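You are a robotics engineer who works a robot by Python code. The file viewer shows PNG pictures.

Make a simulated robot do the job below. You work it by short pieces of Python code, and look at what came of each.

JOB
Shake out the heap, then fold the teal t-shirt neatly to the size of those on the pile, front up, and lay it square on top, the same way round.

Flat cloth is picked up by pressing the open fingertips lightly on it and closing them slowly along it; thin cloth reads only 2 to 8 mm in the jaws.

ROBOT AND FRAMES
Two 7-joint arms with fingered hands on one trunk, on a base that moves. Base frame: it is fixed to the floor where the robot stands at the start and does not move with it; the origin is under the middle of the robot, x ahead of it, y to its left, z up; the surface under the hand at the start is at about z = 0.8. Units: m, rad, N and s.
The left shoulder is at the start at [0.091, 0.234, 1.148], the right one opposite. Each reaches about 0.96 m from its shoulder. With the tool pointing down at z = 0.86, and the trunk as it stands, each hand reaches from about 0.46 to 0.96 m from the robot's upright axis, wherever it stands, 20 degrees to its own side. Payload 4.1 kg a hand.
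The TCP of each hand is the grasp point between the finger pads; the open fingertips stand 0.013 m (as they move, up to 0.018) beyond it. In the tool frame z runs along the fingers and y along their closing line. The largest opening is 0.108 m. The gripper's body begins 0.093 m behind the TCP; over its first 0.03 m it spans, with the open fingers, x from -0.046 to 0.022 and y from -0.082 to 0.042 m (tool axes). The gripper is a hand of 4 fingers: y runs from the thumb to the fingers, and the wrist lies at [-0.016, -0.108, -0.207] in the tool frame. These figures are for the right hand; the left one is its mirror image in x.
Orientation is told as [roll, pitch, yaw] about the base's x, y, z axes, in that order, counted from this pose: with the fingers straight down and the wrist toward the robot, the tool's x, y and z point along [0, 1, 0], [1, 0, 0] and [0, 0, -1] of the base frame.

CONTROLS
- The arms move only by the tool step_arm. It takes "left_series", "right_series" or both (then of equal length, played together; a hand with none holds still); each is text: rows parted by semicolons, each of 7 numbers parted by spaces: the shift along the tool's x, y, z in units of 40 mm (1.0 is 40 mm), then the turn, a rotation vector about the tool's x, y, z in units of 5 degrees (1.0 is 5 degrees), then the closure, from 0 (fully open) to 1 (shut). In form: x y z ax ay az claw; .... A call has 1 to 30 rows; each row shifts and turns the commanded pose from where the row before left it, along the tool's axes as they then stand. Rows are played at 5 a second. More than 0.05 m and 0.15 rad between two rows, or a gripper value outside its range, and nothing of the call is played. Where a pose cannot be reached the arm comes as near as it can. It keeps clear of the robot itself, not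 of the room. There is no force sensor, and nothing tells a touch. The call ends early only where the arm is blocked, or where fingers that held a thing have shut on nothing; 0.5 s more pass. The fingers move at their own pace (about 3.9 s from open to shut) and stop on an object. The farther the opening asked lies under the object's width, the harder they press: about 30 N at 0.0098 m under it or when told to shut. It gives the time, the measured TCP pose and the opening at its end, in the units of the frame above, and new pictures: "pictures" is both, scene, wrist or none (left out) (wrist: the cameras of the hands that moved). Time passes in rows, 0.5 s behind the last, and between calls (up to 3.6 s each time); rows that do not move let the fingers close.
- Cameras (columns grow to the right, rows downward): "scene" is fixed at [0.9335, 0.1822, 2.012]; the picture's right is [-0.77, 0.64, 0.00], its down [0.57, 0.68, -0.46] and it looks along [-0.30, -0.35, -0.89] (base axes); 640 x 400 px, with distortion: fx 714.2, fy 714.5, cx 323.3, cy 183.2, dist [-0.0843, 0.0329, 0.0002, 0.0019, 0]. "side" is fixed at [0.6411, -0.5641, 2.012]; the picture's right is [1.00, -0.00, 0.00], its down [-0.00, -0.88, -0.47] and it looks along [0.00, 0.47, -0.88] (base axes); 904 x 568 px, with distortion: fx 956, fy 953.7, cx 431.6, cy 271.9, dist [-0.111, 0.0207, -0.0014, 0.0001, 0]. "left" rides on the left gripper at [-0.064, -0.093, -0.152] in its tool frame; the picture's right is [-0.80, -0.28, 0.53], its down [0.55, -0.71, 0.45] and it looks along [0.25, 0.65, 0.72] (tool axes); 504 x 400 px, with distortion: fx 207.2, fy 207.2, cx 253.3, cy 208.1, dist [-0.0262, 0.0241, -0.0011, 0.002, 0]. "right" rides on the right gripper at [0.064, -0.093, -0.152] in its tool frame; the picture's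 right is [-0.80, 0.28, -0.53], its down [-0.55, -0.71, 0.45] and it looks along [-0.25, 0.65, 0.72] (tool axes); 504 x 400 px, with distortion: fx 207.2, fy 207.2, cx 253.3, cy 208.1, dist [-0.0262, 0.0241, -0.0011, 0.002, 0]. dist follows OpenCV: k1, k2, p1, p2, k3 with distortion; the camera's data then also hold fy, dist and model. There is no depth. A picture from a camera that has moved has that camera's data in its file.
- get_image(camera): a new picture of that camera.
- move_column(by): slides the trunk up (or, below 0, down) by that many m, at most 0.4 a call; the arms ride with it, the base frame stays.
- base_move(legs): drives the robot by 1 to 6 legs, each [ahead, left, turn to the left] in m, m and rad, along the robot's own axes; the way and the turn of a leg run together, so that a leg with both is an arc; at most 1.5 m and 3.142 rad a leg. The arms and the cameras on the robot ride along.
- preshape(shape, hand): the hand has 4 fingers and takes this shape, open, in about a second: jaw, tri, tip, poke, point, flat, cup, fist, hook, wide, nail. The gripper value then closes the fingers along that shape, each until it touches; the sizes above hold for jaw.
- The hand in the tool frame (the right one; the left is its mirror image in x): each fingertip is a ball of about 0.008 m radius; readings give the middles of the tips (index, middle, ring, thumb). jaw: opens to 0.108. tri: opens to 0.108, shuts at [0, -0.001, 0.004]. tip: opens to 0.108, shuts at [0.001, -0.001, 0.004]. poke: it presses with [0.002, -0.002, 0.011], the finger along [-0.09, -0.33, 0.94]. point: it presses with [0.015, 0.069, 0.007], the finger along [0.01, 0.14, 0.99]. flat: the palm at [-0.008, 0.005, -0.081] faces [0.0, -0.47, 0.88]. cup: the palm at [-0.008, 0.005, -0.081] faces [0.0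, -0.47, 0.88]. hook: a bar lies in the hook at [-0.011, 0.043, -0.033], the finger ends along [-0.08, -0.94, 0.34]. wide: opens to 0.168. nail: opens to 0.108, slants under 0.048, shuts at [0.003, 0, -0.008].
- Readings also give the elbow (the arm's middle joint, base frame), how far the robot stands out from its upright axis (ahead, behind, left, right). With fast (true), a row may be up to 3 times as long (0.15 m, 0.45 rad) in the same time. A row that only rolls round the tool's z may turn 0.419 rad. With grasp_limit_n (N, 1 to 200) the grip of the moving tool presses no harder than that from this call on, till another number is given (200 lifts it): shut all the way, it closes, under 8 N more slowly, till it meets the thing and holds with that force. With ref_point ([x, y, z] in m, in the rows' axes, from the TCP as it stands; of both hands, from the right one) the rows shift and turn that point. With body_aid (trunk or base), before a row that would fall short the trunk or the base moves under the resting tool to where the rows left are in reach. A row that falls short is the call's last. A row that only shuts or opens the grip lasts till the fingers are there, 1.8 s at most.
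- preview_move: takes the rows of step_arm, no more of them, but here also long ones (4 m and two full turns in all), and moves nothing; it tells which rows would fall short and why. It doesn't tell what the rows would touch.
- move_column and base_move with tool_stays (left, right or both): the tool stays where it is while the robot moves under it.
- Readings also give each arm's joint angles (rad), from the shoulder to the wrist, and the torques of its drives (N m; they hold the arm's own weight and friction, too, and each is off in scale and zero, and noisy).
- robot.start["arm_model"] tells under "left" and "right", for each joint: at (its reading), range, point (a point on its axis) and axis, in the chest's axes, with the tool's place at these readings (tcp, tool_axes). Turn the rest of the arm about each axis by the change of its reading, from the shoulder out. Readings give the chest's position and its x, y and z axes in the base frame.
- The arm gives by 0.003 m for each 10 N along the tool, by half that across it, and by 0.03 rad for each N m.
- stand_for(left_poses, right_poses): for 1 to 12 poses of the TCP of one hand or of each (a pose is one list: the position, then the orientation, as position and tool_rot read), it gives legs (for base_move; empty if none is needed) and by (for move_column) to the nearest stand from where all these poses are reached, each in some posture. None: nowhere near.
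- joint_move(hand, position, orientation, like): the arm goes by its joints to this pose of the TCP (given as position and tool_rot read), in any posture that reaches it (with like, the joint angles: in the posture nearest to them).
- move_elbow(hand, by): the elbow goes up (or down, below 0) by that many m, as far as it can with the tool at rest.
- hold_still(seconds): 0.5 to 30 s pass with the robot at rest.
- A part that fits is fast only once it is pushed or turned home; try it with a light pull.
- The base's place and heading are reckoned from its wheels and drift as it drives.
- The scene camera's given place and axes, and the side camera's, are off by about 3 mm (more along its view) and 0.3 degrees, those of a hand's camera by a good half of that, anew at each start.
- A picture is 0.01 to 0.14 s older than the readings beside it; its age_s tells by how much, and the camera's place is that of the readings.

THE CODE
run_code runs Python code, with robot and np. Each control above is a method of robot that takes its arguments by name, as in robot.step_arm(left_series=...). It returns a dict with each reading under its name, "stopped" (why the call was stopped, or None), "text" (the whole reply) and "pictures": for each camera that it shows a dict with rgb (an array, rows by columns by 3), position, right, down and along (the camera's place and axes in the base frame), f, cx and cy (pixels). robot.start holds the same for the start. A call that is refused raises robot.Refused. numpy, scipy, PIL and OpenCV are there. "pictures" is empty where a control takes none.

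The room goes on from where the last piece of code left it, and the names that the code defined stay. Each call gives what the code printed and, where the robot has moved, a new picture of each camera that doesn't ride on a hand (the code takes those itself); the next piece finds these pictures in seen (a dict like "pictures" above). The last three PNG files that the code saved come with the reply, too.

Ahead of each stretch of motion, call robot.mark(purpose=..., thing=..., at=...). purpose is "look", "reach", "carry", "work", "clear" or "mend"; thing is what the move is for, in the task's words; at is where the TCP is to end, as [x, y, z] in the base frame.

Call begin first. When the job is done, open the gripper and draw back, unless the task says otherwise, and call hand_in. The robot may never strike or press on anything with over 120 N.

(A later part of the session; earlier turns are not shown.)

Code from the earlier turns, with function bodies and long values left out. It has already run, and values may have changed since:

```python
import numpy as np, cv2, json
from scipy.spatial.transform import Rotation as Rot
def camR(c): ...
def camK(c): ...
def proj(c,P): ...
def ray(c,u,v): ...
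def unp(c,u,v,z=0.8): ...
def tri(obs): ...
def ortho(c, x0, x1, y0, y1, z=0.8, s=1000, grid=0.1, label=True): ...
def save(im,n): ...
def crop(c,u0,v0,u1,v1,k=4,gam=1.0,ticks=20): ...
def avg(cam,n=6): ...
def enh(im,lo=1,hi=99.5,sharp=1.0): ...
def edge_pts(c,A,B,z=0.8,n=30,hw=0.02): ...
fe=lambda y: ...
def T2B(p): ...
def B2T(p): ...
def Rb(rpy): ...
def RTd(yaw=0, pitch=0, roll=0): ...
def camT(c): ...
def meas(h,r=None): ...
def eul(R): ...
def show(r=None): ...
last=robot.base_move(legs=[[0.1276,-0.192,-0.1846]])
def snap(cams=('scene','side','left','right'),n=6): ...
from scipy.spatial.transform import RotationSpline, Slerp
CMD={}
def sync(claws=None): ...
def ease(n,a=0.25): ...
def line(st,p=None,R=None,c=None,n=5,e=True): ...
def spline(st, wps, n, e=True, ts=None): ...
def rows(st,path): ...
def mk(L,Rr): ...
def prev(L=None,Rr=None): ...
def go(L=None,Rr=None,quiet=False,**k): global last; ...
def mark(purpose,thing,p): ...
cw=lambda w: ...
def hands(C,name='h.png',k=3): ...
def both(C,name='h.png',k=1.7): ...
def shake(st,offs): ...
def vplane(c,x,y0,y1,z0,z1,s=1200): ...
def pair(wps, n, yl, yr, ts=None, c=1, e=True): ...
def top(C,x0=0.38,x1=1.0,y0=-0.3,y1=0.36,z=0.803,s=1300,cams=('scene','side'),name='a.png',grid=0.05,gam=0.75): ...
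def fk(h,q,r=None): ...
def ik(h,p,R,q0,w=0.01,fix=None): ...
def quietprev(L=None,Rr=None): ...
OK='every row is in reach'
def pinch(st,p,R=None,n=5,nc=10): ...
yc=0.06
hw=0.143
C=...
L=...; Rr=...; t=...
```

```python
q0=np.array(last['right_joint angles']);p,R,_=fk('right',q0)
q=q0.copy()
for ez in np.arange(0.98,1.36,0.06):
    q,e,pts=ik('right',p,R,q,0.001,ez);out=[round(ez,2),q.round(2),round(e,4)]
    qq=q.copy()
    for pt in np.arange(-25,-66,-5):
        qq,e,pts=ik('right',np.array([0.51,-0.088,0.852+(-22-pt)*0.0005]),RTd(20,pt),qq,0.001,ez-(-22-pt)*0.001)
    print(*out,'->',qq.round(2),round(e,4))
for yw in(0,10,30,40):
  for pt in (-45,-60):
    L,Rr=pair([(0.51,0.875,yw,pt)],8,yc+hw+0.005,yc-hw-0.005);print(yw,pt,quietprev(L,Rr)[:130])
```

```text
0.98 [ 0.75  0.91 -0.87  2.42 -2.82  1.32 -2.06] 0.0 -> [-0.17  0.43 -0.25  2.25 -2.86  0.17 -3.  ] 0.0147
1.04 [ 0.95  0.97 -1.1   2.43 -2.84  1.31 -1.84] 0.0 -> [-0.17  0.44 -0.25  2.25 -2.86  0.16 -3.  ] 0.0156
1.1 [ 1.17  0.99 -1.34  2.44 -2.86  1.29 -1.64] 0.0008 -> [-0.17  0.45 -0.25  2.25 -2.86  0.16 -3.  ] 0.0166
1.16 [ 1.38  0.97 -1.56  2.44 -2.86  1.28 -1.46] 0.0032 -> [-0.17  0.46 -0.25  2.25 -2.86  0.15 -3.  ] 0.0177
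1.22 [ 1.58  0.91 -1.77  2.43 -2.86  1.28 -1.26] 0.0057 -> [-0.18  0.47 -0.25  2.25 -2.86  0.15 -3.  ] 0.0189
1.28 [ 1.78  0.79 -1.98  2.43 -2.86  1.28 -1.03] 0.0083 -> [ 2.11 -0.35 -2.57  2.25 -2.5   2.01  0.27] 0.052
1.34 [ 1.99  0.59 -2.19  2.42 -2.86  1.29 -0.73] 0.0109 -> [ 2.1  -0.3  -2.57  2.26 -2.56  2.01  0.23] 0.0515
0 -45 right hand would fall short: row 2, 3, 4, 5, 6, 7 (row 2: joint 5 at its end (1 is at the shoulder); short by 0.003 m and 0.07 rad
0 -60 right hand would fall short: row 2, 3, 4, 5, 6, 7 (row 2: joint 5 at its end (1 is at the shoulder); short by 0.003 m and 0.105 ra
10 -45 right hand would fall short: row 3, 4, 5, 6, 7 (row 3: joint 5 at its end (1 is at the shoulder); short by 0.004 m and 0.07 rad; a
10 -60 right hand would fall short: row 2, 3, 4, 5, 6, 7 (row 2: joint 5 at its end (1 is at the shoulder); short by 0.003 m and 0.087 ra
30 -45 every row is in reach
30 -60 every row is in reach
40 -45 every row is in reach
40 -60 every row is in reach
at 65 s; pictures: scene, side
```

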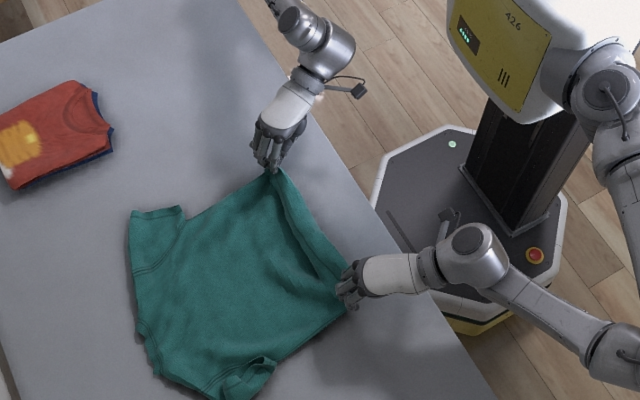

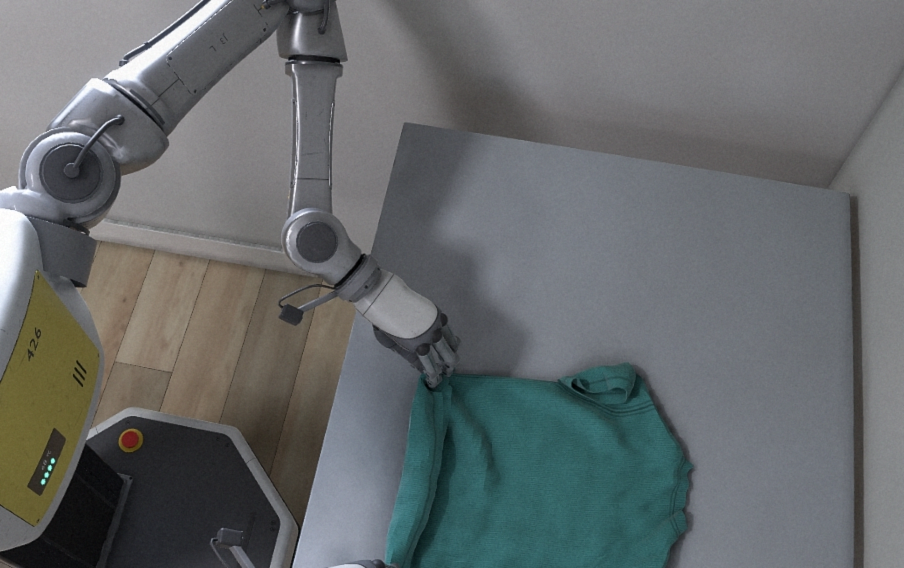

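```python
L,Rr=pair([(0.51,0.878,32,-62)],9,yc+hw+0.006,yc-hw-0.006)
t=quietprev(L,Rr);print(t)
qq=q0.copy()
for p,R,c in Rr:
    qq,e,pts=ik('right',p,R,qq,0.002)
print(qq.round(2),e,pts[3:].round(2).tolist())
if OK in t:
    mark('work','unroll the hem of the teal t-shirt',[0.51,yc+hw,0.878])
    go(L,Rr)
    C=snap(n=3);both(C);top(C)
```

```text
every row is in reach
[-0.06  0.6  -0.32  2.25 -2.86  0.2  -2.85] 1.0763231377165462e-06 [[0.08, -0.45, 0.81], [0.18, -0.4, 0.82], [0.32, -0.23, 0.88], [0.37, -0.2, 0.89]]
t 67.2 stopped None
left [0.5083 0.2109 0.8791] ypr [-31.9 -62.   -0.3] w 0.0012 elb [0.23 0.59 1.09] q [ 0.75  1.4  -1.65  2.08 -1.57 -1.03  2.68] tau [11.92, 13.86, 5.92, 2.69, 0.13, -1.2, 0.14]
right [ 0.5078 -0.0884  0.8789] ypr [ 32.9 -61.7  -0.8] w 0.0005 elb [ 0.08 -0.46  0.81] q [-0.06  0.61 -0.32  2.28 -2.88  0.22 -2.83] tau [9.5, 4.79, 3.92, 9.25, 0.5, -0.82, 0.11]
base [ 0.0056 -0.0046] 0.21 chest z 1.1314
 err left [-1.7  1.9  1.1] [-0.1  0.1 -0.1]; err right [-2.2  0.6  0.9] [-0.5  0.   0.2];
["left joints allow a turn about the tool's z of: [2.443, -1.571]", "right joints allow a turn about the tool's z of: [0.698, -0.698]"]
at 67 s; pictures: scene, side, h.png, a.png
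```

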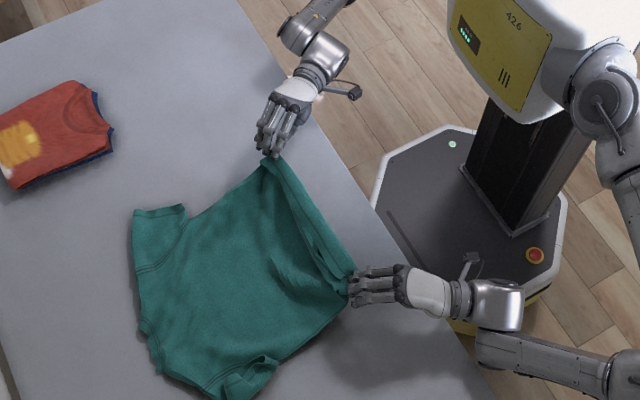

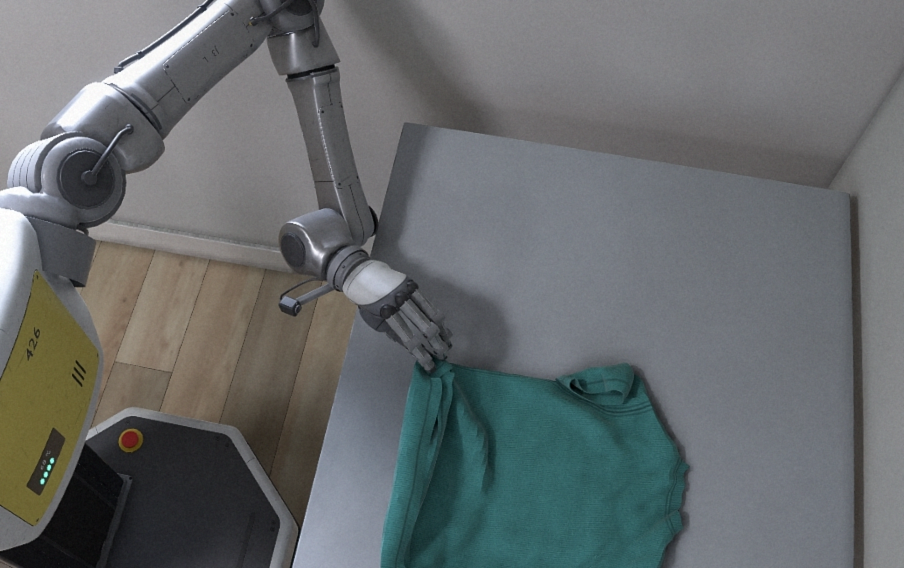

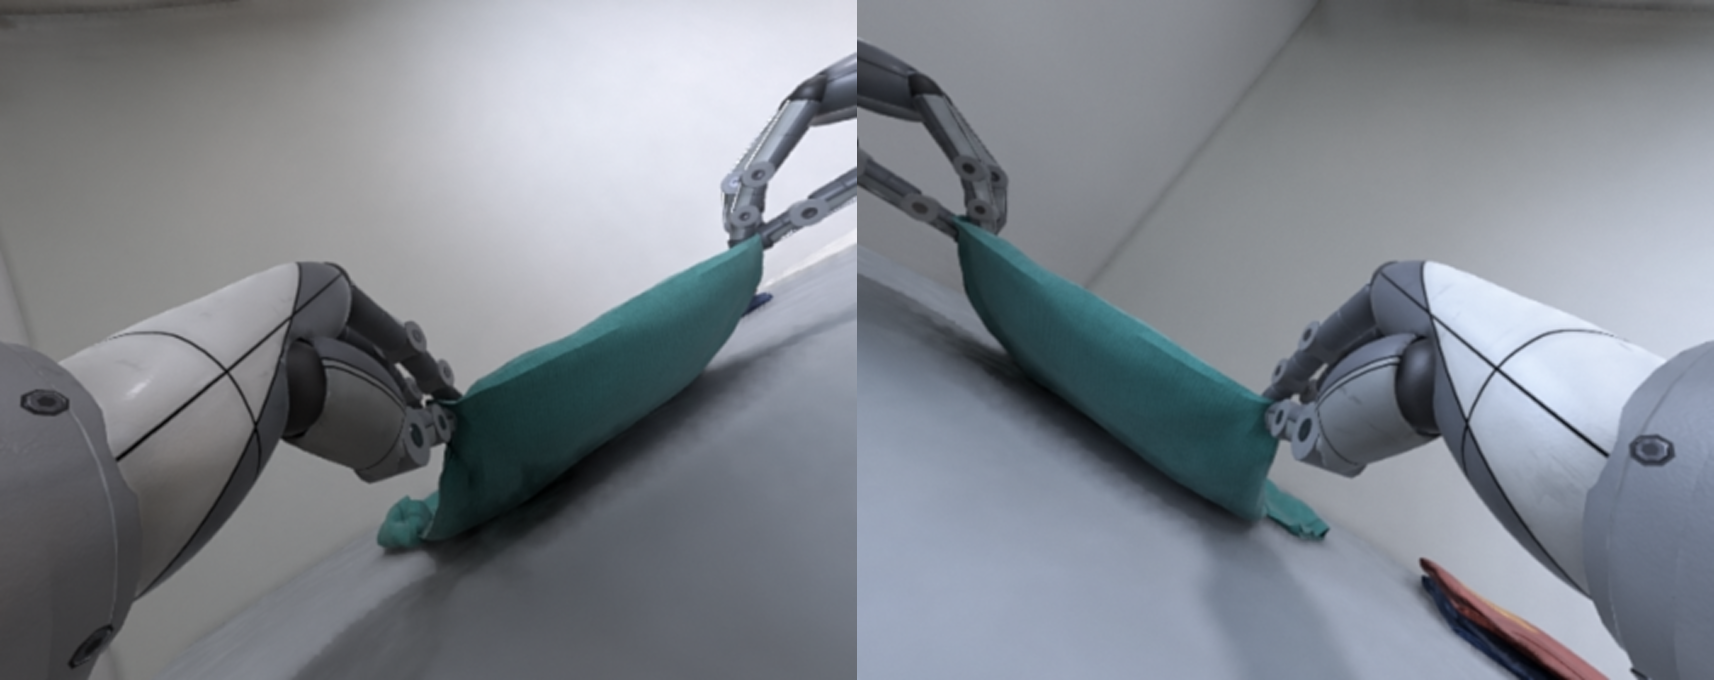

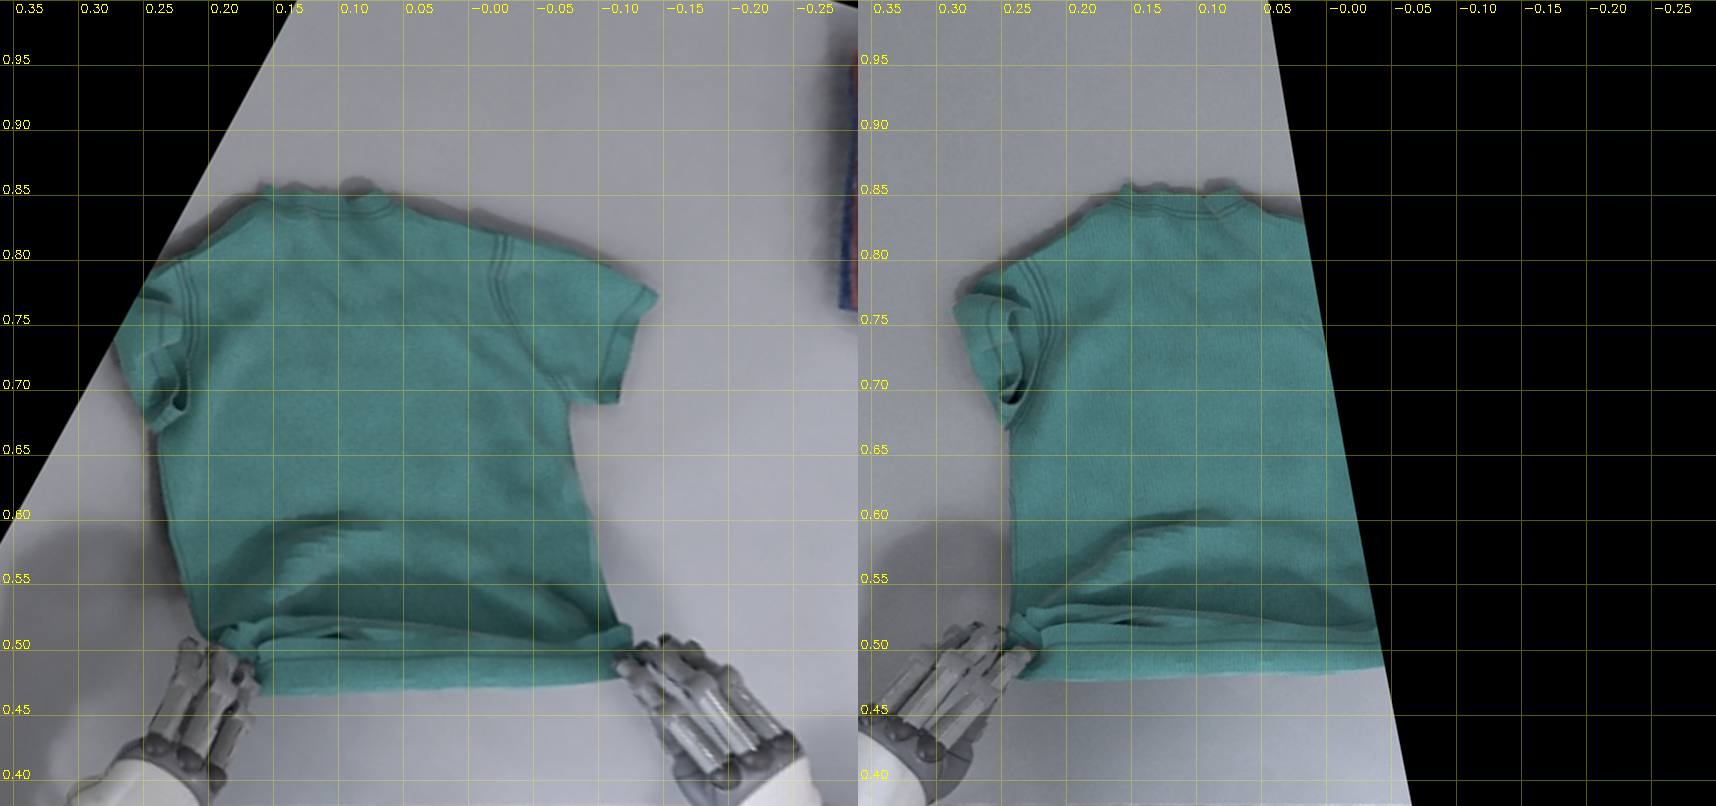

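```python
def rel(h,s):
    y0=CMD[h][0][1]
    P=line(CMD[h],[0.497,y0,0.872],RTd(-s*33,-60),cw(0.026),n=5,e=False)
    P+=spline(P[-1],[([0.485,y0+s*0.045,0.875],RTd(-s*38,-55),cw(0.04)),([0.50,y0+s*0.08,0.92],RTd(-s*45,-20),cw(0.045))],11,ts=[0,4,11])
    return P
L=rel('left',1);Rr=rel('right',-1)
t=quietprev(L,Rr);print(t)
qq=np.array(last['right_joint angles'])
for p,R,c in Rr:
    qq,e,pts=ik('right',p,R,qq,0.002);print(qq.round(2),round(e,4),pts[3].round(2),pts[5].round(2))
```

```text
left hand would fall short: row 12, 13, 14, 15 (row 12: joint 3, 7 at its end (1 is at the shoulder); short by 0.012 m and 0.105 rad; another posture of the arm reaches the last pose; with body_aid the robot looks for a place from
[-0.06  0.61 -0.32  2.26 -2.86  0.2  -2.84] 0.0 [ 0.08 -0.45  0.81] [ 0.32 -0.23  0.88]
[-0.06  0.62 -0.32  2.26 -2.85  0.21 -2.85] 0.0 [ 0.08 -0.46  0.81] [ 0.32 -0.23  0.88]
[-0.07  0.62 -0.33  2.27 -2.85  0.21 -2.85] 0.0 [ 0.08 -0.46  0.81] [ 0.31 -0.23  0.88]
[-0.07  0.63 -0.33  2.27 -2.85  0.22 -2.85] 0.0 [ 0.08 -0.46  0.82] [ 0.31 -0.23  0.88]
[-0.07  0.63 -0.33  2.28 -2.84  0.22 -2.85] 0.0 [ 0.08 -0.46  0.82] [ 0.31 -0.23  0.88]
[-0.07  0.66 -0.33  2.28 -2.83  0.22 -2.84] 0.0 [ 0.08 -0.47  0.82] [ 0.31 -0.24  0.88]
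[-0.07  0.72 -0.32  2.29 -2.79  0.21 -2.82] 0.0 [ 0.08 -0.49  0.84] [ 0.31 -0.25  0.89]
[-0.06  0.81 -0.31  2.29 -2.74  0.19 -2.79] 0.0 [ 0.08 -0.51  0.86] [ 0.31 -0.27  0.9 ]
[-0.05  0.89 -0.32  2.29 -2.7   0.17 -2.76] 0.0 [ 0.09 -0.53  0.88] [ 0.31 -0.29  0.9 ]
[ 0.    0.98 -0.33  2.31 -2.63  0.24 -2.74] 0.0 [ 0.1  -0.55  0.91] [ 0.32 -0.3   0.92]
[ 0.08  1.07 -0.35  2.32 -2.54  0.34 -2.71] 0.0 [ 0.13 -0.57  0.94] [ 0.33 -0.3   0.95]
[ 0.19  1.17 -0.39  2.32 -2.42  0.42 -2.71] 0.0 [ 0.15 -0.59  0.98] [ 0.34 -0.31  0.98]
[ 0.31  1.25 -0.46  2.31 -2.27  0.49 -2.73] 0.0 [ 0.18 -0.59  1.02] [ 0.35 -0.31  1.01]
[ 0.44  1.29 -0.52  2.28 -2.11  0.58 -2.8 ] 0.0 [ 0.2  -0.6   1.05] [ 0.37 -0.31  1.05]
[ 0.53  1.3  -0.55  2.25 -2.    0.65 -2.85] 0.0 [ 0.22 -0.59  1.06] [ 0.38 -0.3   1.07]
[ 0.57  1.3  -0.57  2.23 -1.95  0.69 -2.87] 0.0 [ 0.23 -0.59  1.06] [ 0.39 -0.3   1.08]
at 67 s; pictures: scene, side
```

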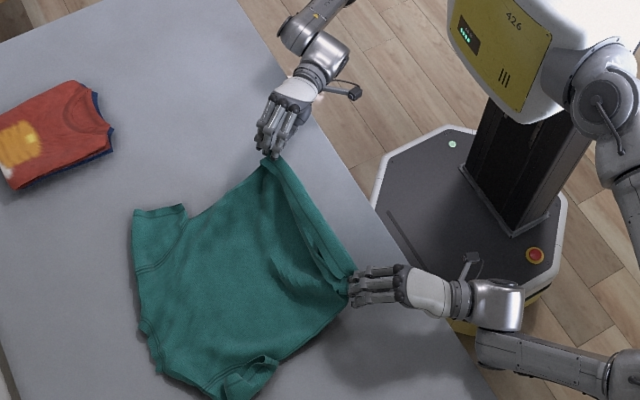

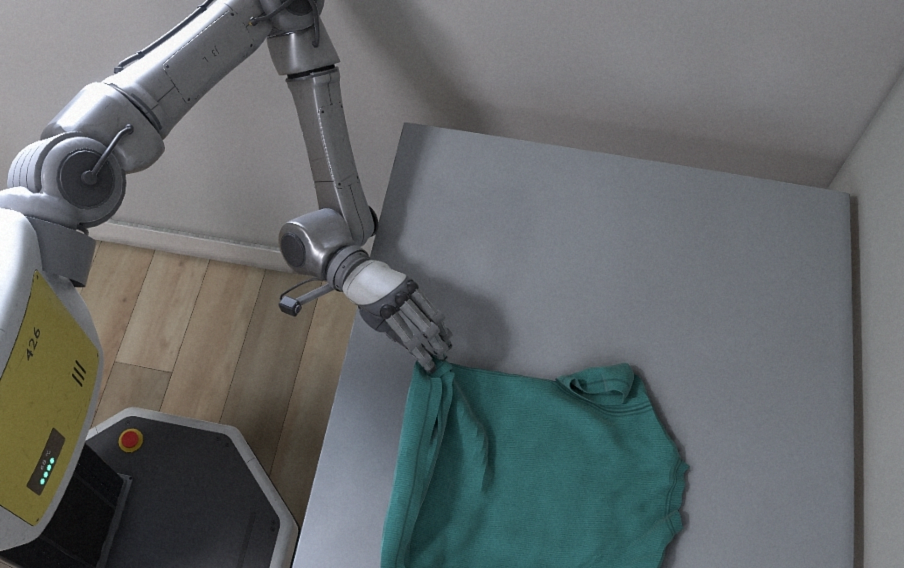

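```python
def rel(h,s):
    y0=CMD[h][0][1]
    P=line(CMD[h],[0.497,y0,0.872],RTd(-s*33,-60),cw(0.026),n=5,e=False)
    P+=line(P[-1],[0.487,y0+s*0.05,0.876],RTd(-s*36,-54),cw(0.042),n=5)
    return P
L=rel('left',1);Rr=rel('right',-1)
t=quietprev(L,Rr);print(t)
if OK in t:
    mark('clear','teal t-shirt',L[-1][0])
    go(L,Rr)
    C=snap(n=3);both(C);top(C)
```

```text
every row is in reach
t 69.8 stopped None
left [0.4858 0.2603 0.8769] ypr [-35.8 -54.2  -0.3] w 0.0409 elb [0.19 0.6  1.15] q [ 0.83  1.59 -1.71  2.08 -1.71 -0.89  2.93] tau [10.81, 14.67, 5.59, 1.78, 0.36, -1.27, 0.17]
right [ 0.4854 -0.1382  0.8772] ypr [ 36.5 -53.8  -0.4] w 0.0382 elb [ 0.08 -0.54  0.88] q [-0.06  0.89 -0.28  2.33 -2.71  0.24 -2.74] tau [7.81, 8.63, 5.07, 7.6, 0.38, -0.94, -0.02]
base [ 0.0056 -0.0046] 0.21 chest z 1.1312
 err left [-1.2  1.3  0.9] [-0.3 -0.1 -0. ]; err right [-1.6  0.8  1.2] [-0.3  0.   0.2];
["left joints allow a turn about the tool's z of: [1.745, -1.222]", "right joints allow a turn about the tool's z of: [0.873, -1.047]"]
at 70 s; pictures: scene, side, h.png, a.png
```

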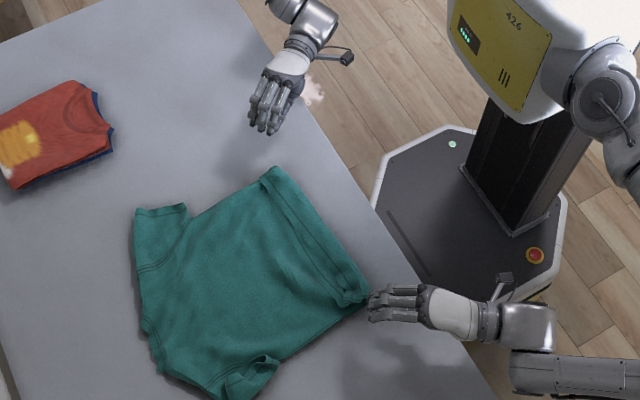

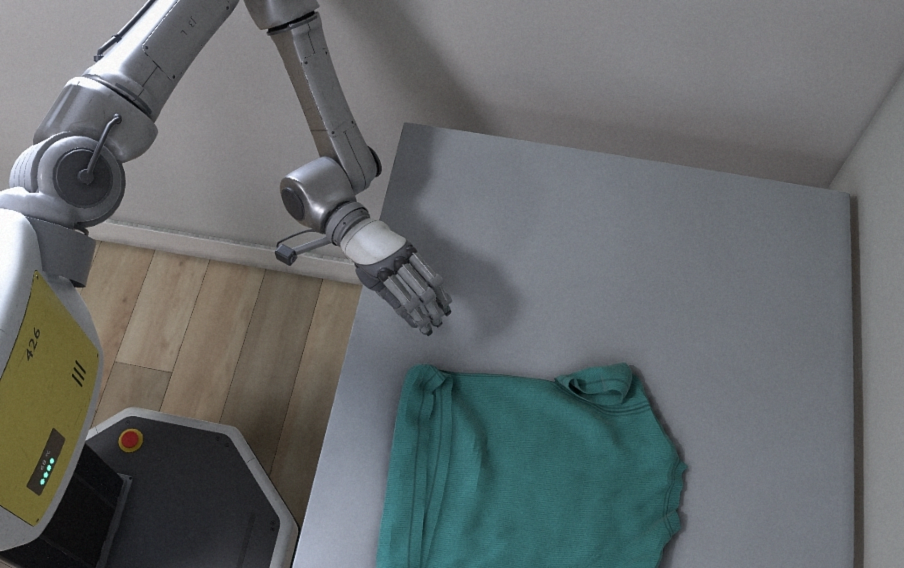

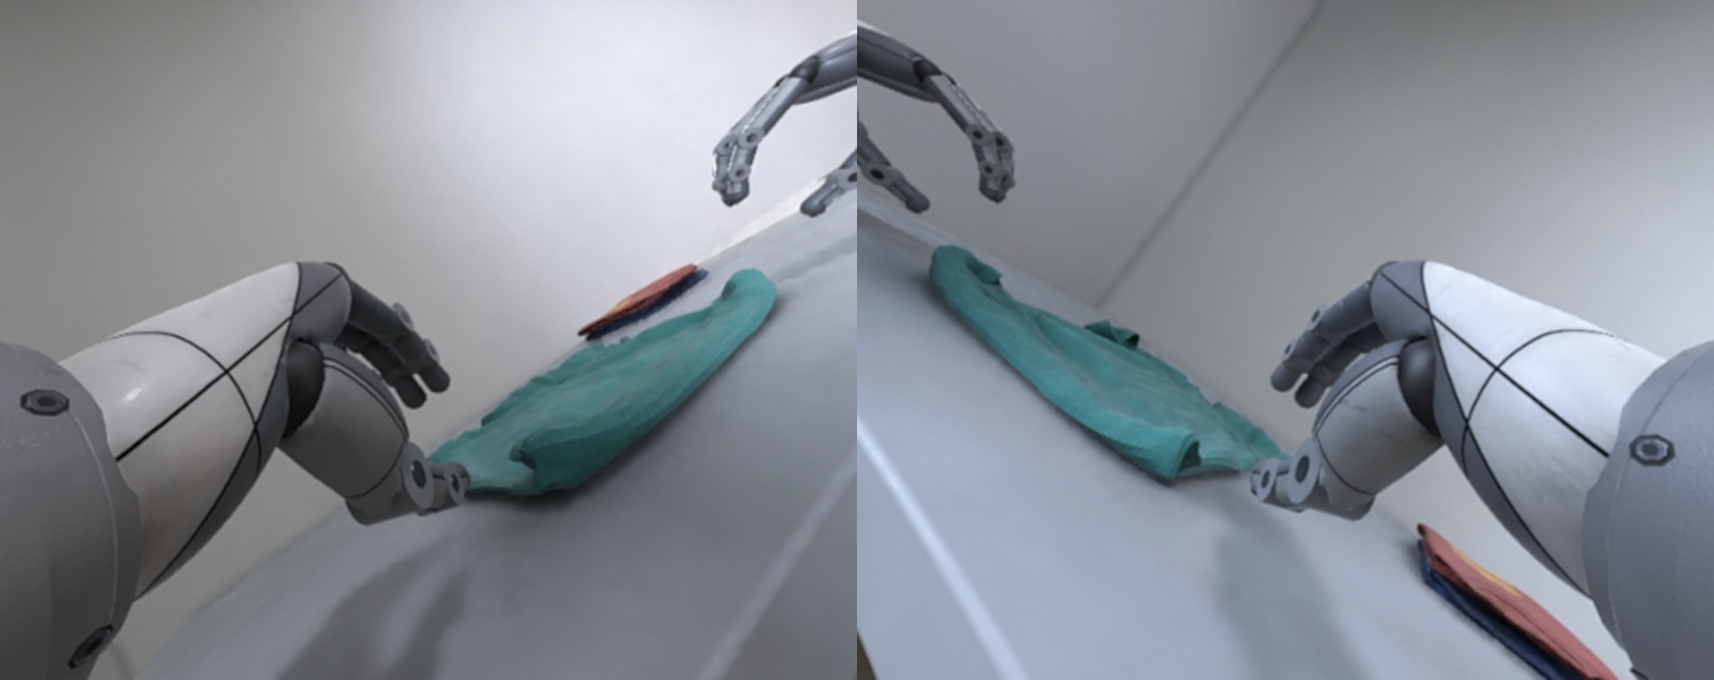

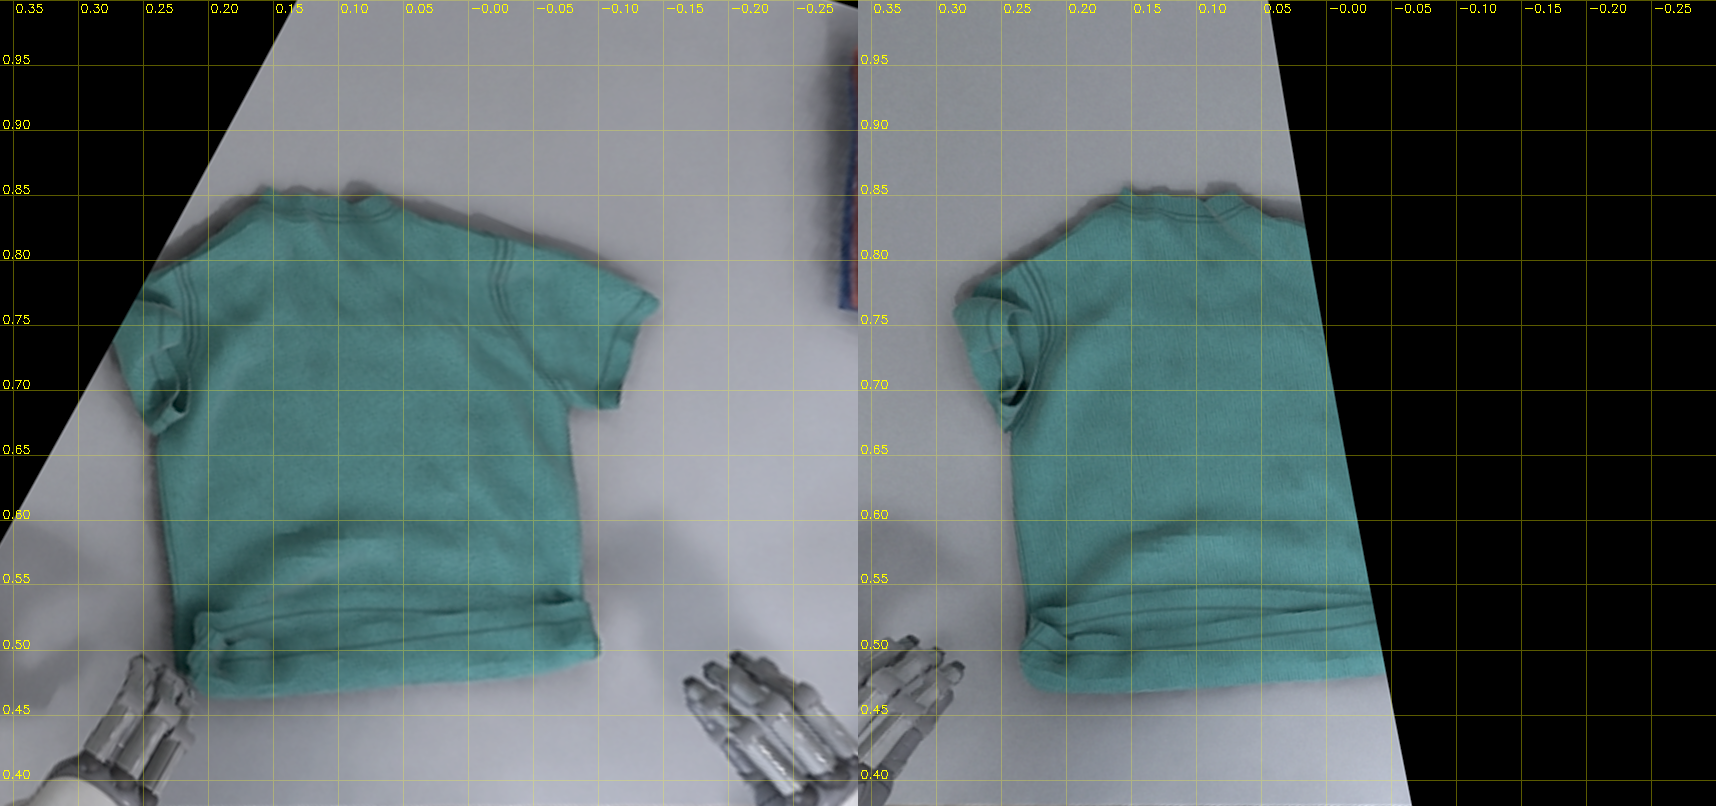

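```python
C=snap(n=12)
save(np.hstack([enh(crop(C['left'],270,220,380,305,8,0.7,10)),enh(crop(C['right'],150,215,260,300,8,0.7,10))]),'a.png')
save(np.hstack([enh(crop(C['scene'],245,155,315,235,10,0.7,10)),enh(crop(C['scene'],310,245,380,325,10,0.7,10))]),'b.png')
save(np.hstack([enh(crop(C['side'],385,355,475,445,9,0.7,10)),enh(crop(C['side'],550,345,660,435,9,0.7,10))]),'c.png')
```

```text
at 70 s; pictures: a.png, b.png, c.png
```

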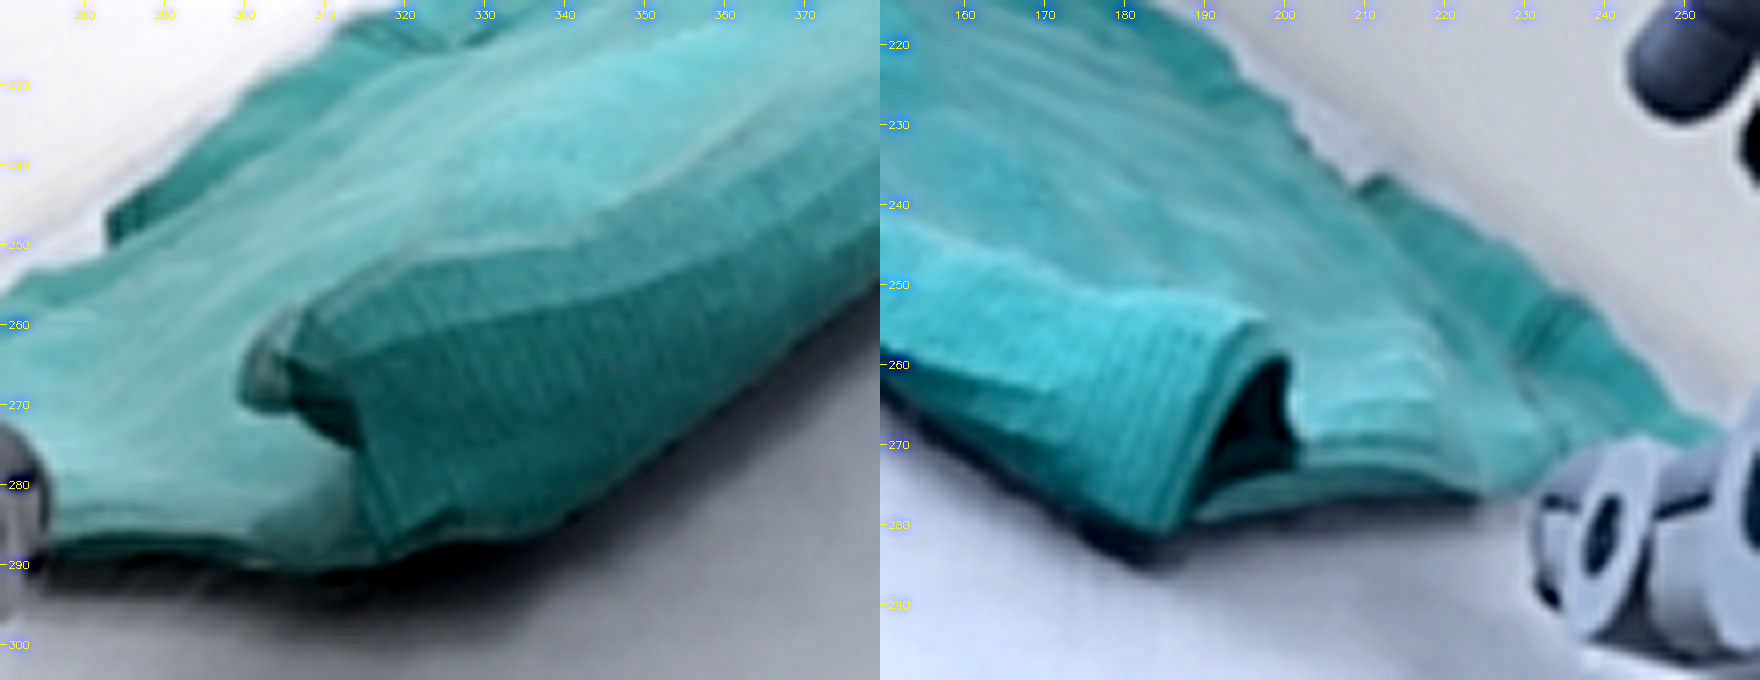

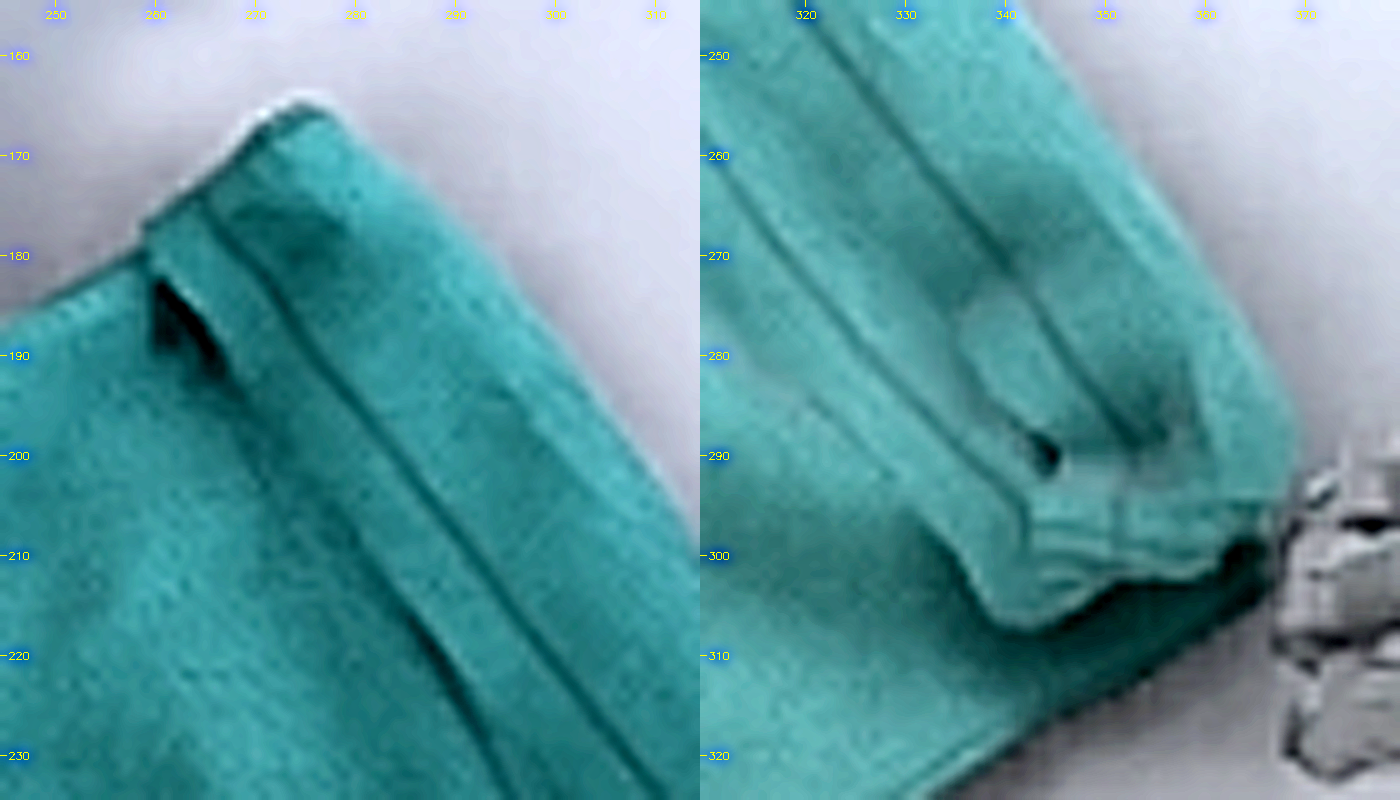

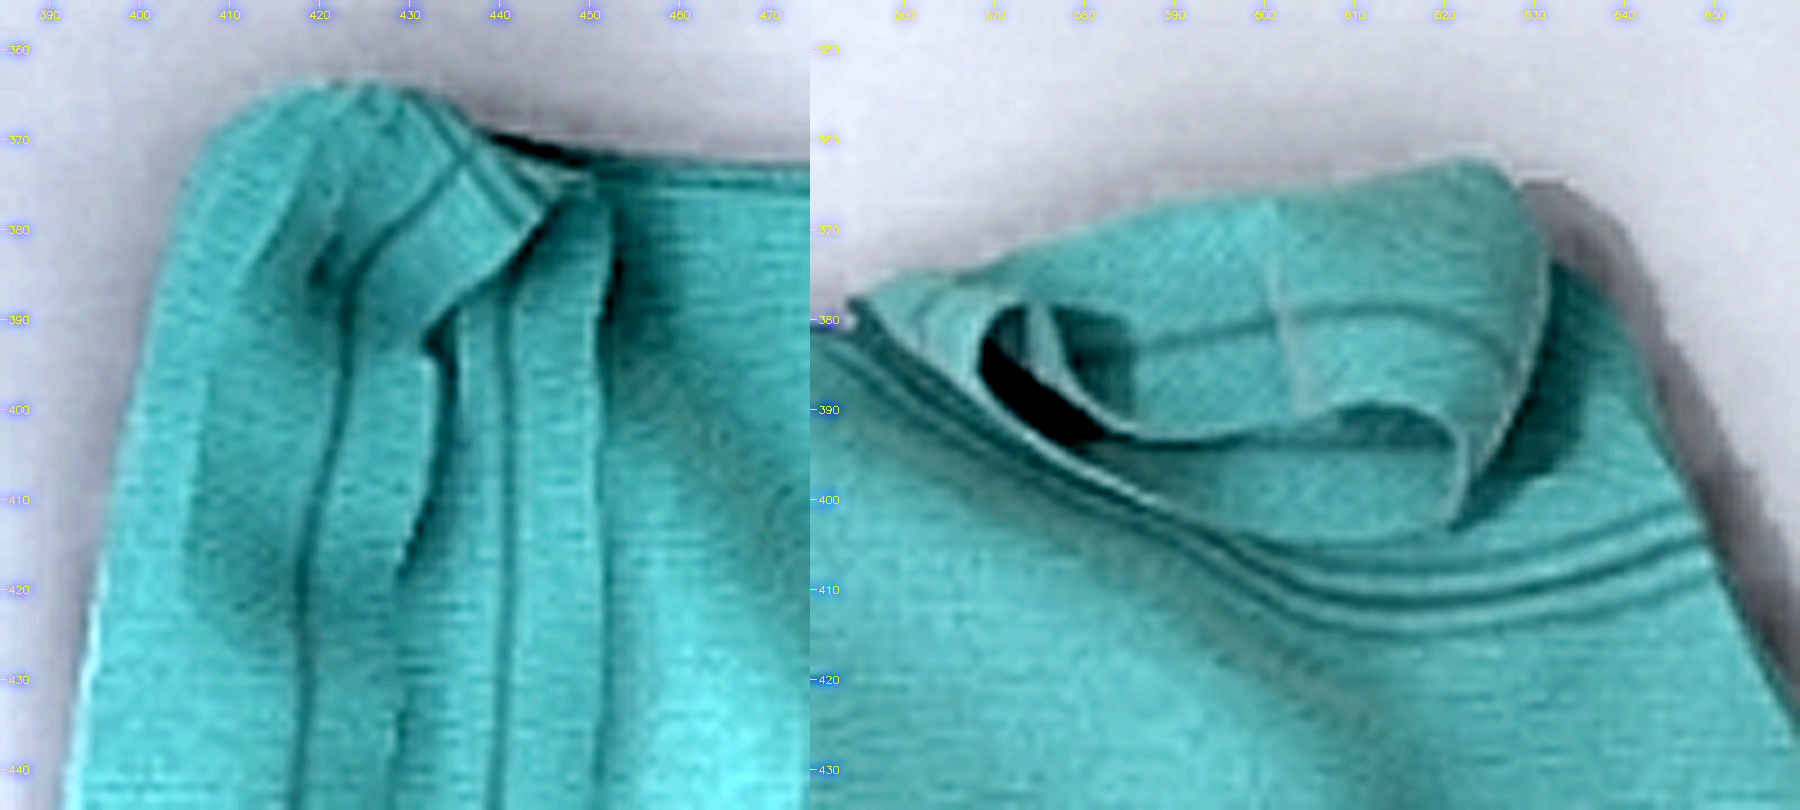

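```python
for n,o in dict(rtip=[(C['scene'],259,177),(C['right'],200,259)],rfold=[(C['scene'],276,166),(C['right'],184,280)],rtop=[(C['scene'],270,168),(C['right'],193,255)],
  ltip=[(C['scene'],341,307),(C['side'],450,375),(C['left'],300,268)],lseam=[(C['scene'],351,300),(C['side'],436,372)],lhem=[(C['scene'],330,296),(C['side'],451,393)],lfold=[(C['scene'],368,297),(C['left'],317,288)],ltop=[(C['scene'],361,299),(C['left'],313,266)],
  cuffa=[(C['side'],569,380),(C['scene'],268,359)],cuffb=[(C['side'],621,403),(C['scene'],223,388)]).items():
    P,r=tri(o);print(n,P.round(4),r)
save(enh(crop(C['scene'],205,335,295,400,12,0.7,10)),'a.png')
save(enh(crop(C['right'],120,170,180,220,14,0.7,10)),'b.png')
```

```text
rtip [ 0.5391 -0.0772  0.8294] [0.0021 0.0021]
rfold [ 0.498  -0.0932  0.8131] [0.0001 0.0001]
rtop [ 0.513  -0.0808  0.8351] [0.0027 0.0027]
ltip [0.5299 0.215  0.8287] [0.0009 0.001  0.0002]
lseam [0.5104 0.2138 0.8341] [0.0001 0.0001]
lhem [0.5363 0.1892 0.8306] [0.0016 0.0016]
lfold [0.4815 0.2261 0.82  ] [0.0065 0.0065]
ltop [0.4938 0.219  0.832 ] [0.001 0.001]
cuffa [0.6836 0.235  0.8339] [0.0017 0.0017]
cuffb [0.766  0.2321 0.7893] [0.0033 0.0033]
at 70 s; pictures: a.png, b.png
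```

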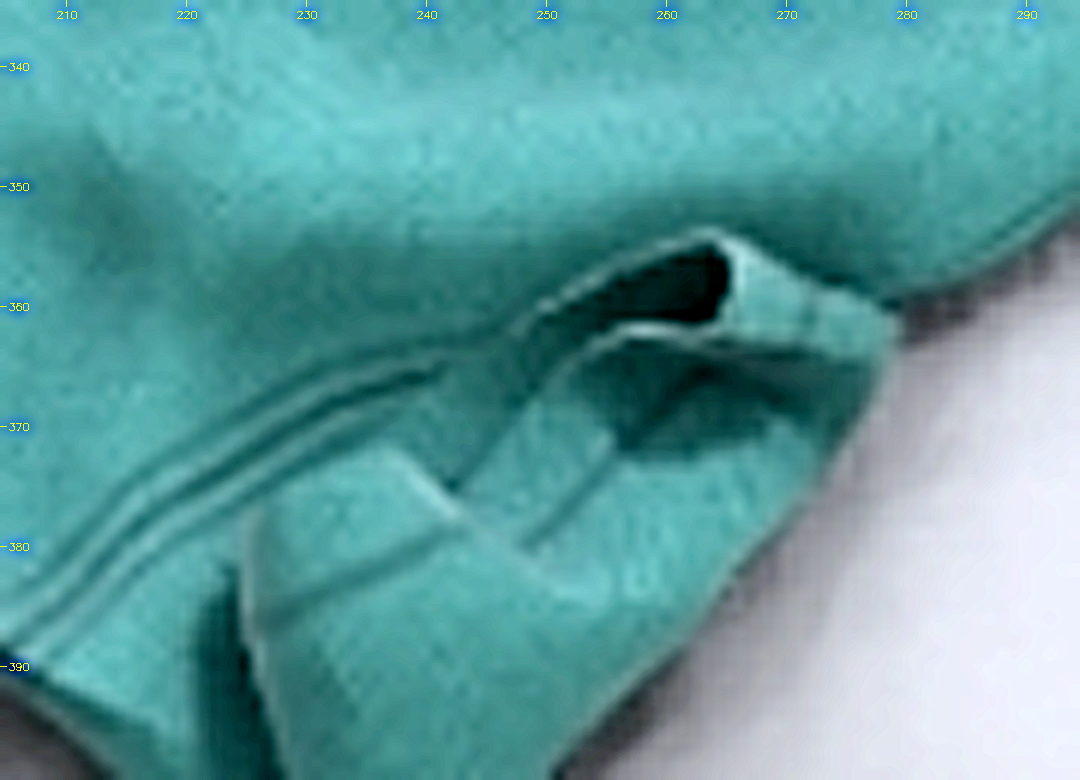

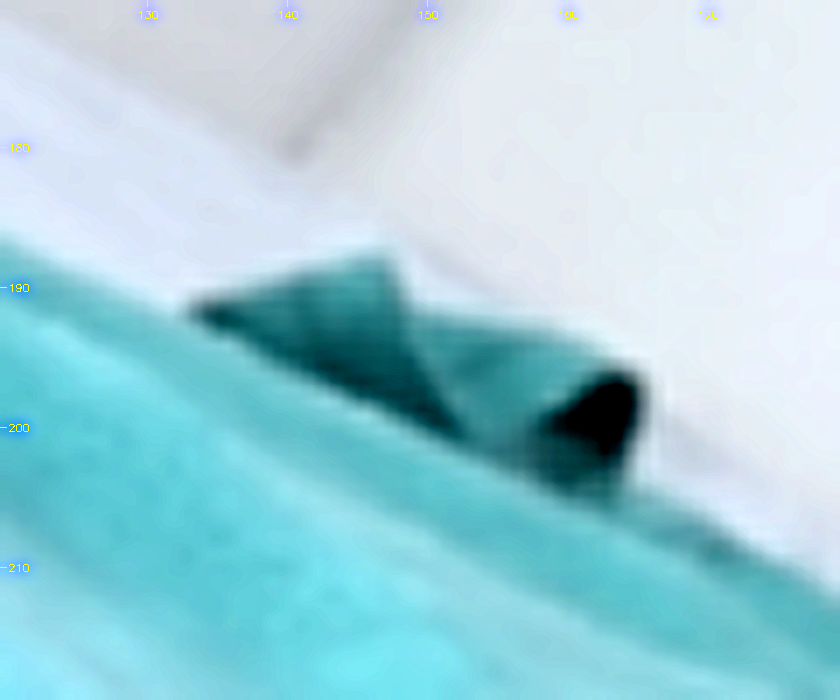

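```python
mark('mend','rolled hem of the teal t-shirt',CMD['left'][0])
last=robot.base_move(legs=[[-0.09,0,0]],tool_stays='both')
show();sync()
def hook(h,tip,yaw,pit=38):
    s=1 if h=='left' else -1
    st=CMD[h];a=np.array([np.cos(np.radians(yaw)),np.sin(np.radians(yaw)),0])
    pre=np.array([tip[0],tip[1],0.875])+a*0.005
    mid=(st[0]+pre)/2+np.array([0,0,0.035])
    Rm=Slerp([0,1],Rot.from_matrix([st[1],RTd(yaw,pit)]))(0.5).as_matrix()
    return spline(st,[(mid,Rm,cw(0.036)),(pre,RTd(yaw,pit),cw(0.036))],18,ts=[0,1,2])
L=hook('left',[0.532,0.198],0);Rr=hook('right',[0.539,-0.064],5)
print(quietprev(L,None));print(quietprev(None,Rr))
```

```text
t 72.0 stopped None
left [0.4845 0.2606 0.8769] ypr [-35.8 -54.3  -0.3] w 0.0422 elb [0.18 0.58 1.17] q [ 1.18  1.48 -2.04  1.94 -1.62 -0.95  3.01] tau [12.95, 12.03, 4.76, 0.23, 0.23, -1.35, 0.11]
right [ 0.4831 -0.1383  0.877 ] ypr [ 36.5 -53.8  -0.4] w 0.0385 elb [ 0.08 -0.53  0.89] q [ 0.11  0.89 -0.35  2.17 -2.63  0.22 -2.77] tau [12.53, 8.01, 6.27, 7.37, 0.56, -0.82, 0.01]
base [-0.0632 -0.0023] 0.21 chest z 1.1304
every row is in reach
every row is in reach
at 72 s; pictures: scene, side
```

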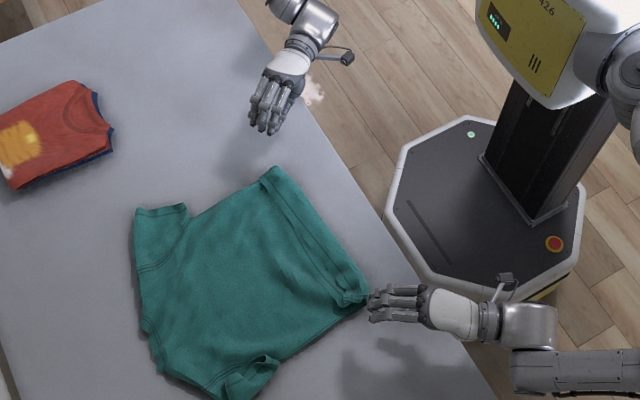

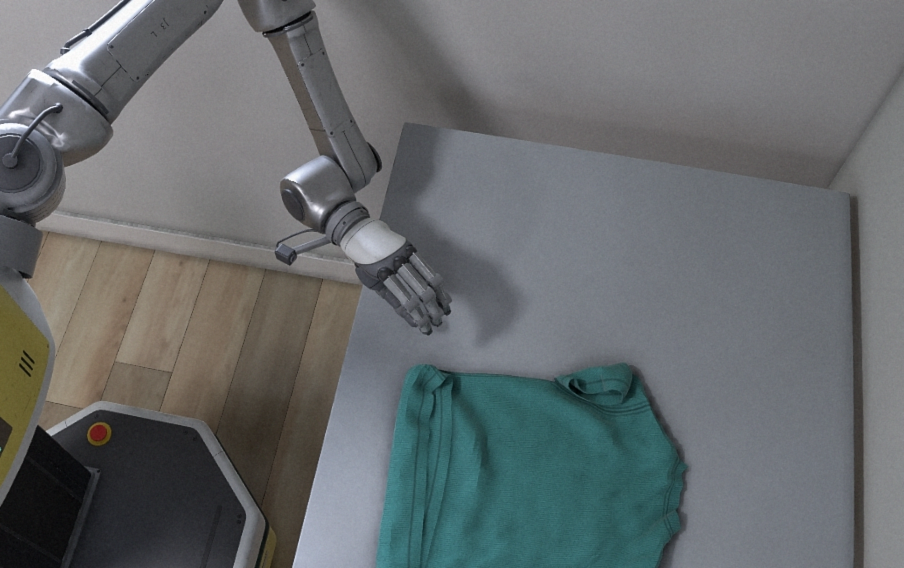

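```python
print(last['text'].split('\n')[-3:])
def sim(h,P,every=3):
    qq=np.array(last[h+'_joint angles'])
    for i,(p,R,c) in enumerate(P):
        qq,e,pts=ik(h,p,R,qq,0.002)
        if i%every==every-1 or i==len(P)-1: print(h,i,qq.round(2),round(e,4),'elb',pts[3].round(2),'wr',pts[5].round(2))
def unroll(st,h,yaw,xe,n=10):
    s=1 if h=='left' else -1
    y=st[0][1]
    return spline(st,[([st[0][0]-0.03,y,0.858],RTd(yaw-s*6,15),1),([xe+0.03,y,0.848],RTd(yaw-s*18,-5),1),([xe,y,0.826],RTd(yaw-s*25,-15),1)],n,ts=[0,3,7,10])
for h,P,yaw,xe in(('left',L,0,0.41),('right',Rr,5,0.44)):
    Q=P[2::3]+[(P[-1][0]+[-0.015,0,-0.04],P[-1][1],1)]
    Q+=unroll(Q[-1],h,yaw,xe)
    print(quietprev(Q,None) if h=='left' else quietprev(None,Q)); sim(h,Q,2)
```

```text
['chest position: [0.0491, -0.1926, 1.1304]', 'chest axes: [[0.982, -0.1889, -0.003], [0.1889, 0.982, -0.0005], [0.0031, 0.0, 1.0]]', 'cut short: leg 1']
every row is in reach
left 1 [ 1.63  1.51 -2.29  2.15 -0.88 -0.48  2.64] 0.0 elb [0.19 0.57 1.24] wr [0.34 0.35 1.04]
left 3 [ 2.13  1.09 -2.57  2.18  0.92 -0.36  1.67] 0.0 elb [0.28 0.44 1.36] wr [0.46 0.27 1.13]
left 5 [ 1.9   0.88 -2.13  1.77  1.98 -0.91  0.96] 0.0 elb [0.35 0.38 1.3 ] wr [0.58 0.21 1.1 ]
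left 7 [ 1.89  0.89 -2.21  1.89  1.81 -0.77  1.11] 0.0 elb [0.35 0.39 1.3 ] wr [0.55 0.21 1.07]
left 9 [ 1.87  1.08 -2.21  2.2   1.11 -0.75  1.57] 0.0 elb [0.31 0.45 1.29] wr [0.46 0.22 1.09]
left 11 [ 1.69  1.23 -2.16  2.39  0.54 -0.85  1.76] 0.0 elb [0.28 0.5  1.25] wr [0.38 0.23 1.07]
left 13 [ 1.48  1.33 -2.13  2.47  0.05 -0.9   1.84] 0.0 elb [0.25 0.54 1.21] wr [0.32 0.26 1.04]
left 15 [ 1.3   1.37 -2.11  2.46 -0.3  -0.87  1.9 ] 0.0 elb [0.22 0.56 1.17] wr [0.28 0.28 1.01]
left 16 [ 1.26  1.38 -2.1   2.45 -0.37 -0.86  1.92] 0.0 elb [0.22 0.56 1.17] wr [0.27 0.28 1.  ]
every row is in reach
right 1 [ 0.48  0.83 -0.36  2.22 -2.46  1.05 -2.59] 0.0 elb [ 0.2  -0.5   0.92] wr [ 0.35 -0.23  1.04]
right 3 [ 0.92  0.63 -0.52  1.79 -2.23  1.71 -2.46] 0.0 elb [ 0.33 -0.4   0.98] wr [ 0.47 -0.14  1.13]
right 5 [ 1.09  0.43 -0.61  1.25 -2.16  1.94 -2.5 ] 0.0 elb [ 0.38 -0.32  1.01] wr [ 0.59 -0.08  1.1 ]
right 7 [ 1.01  0.45 -0.63  1.38 -2.2   1.88 -2.45] 0.0 elb [ 0.36 -0.33  0.98] wr [ 0.55 -0.08  1.07]
right 9 [ 0.93  0.54 -0.63  1.74 -2.3   1.81 -2.37] 0.0 elb [ 0.34 -0.37  0.97] wr [ 0.47 -0.09  1.09]
right 11 [ 0.84  0.62 -0.64  1.99 -2.4   1.66 -2.38] 0.0 elb [ 0.31 -0.41  0.95] wr [ 0.4  -0.11  1.07]
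right 13 [ 0.72  0.69 -0.65  2.16 -2.51  1.48 -2.42] 0.0 elb [ 0.28 -0.44  0.93] wr [ 0.35 -0.13  1.04]
right 15 [ 0.61  0.75 -0.67  2.26 -2.61  1.3  -2.45] 0.0 elb [ 0.24 -0.47  0.92] wr [ 0.32 -0.15  1.01]
right 16 [ 0.58  0.76 -0.67  2.28 -2.63  1.26 -2.45] 0.0 elb [ 0.23 -0.47  0.91] wr [ 0.31 -0.16  1.  ]
at 72 s; pictures: scene, side
```

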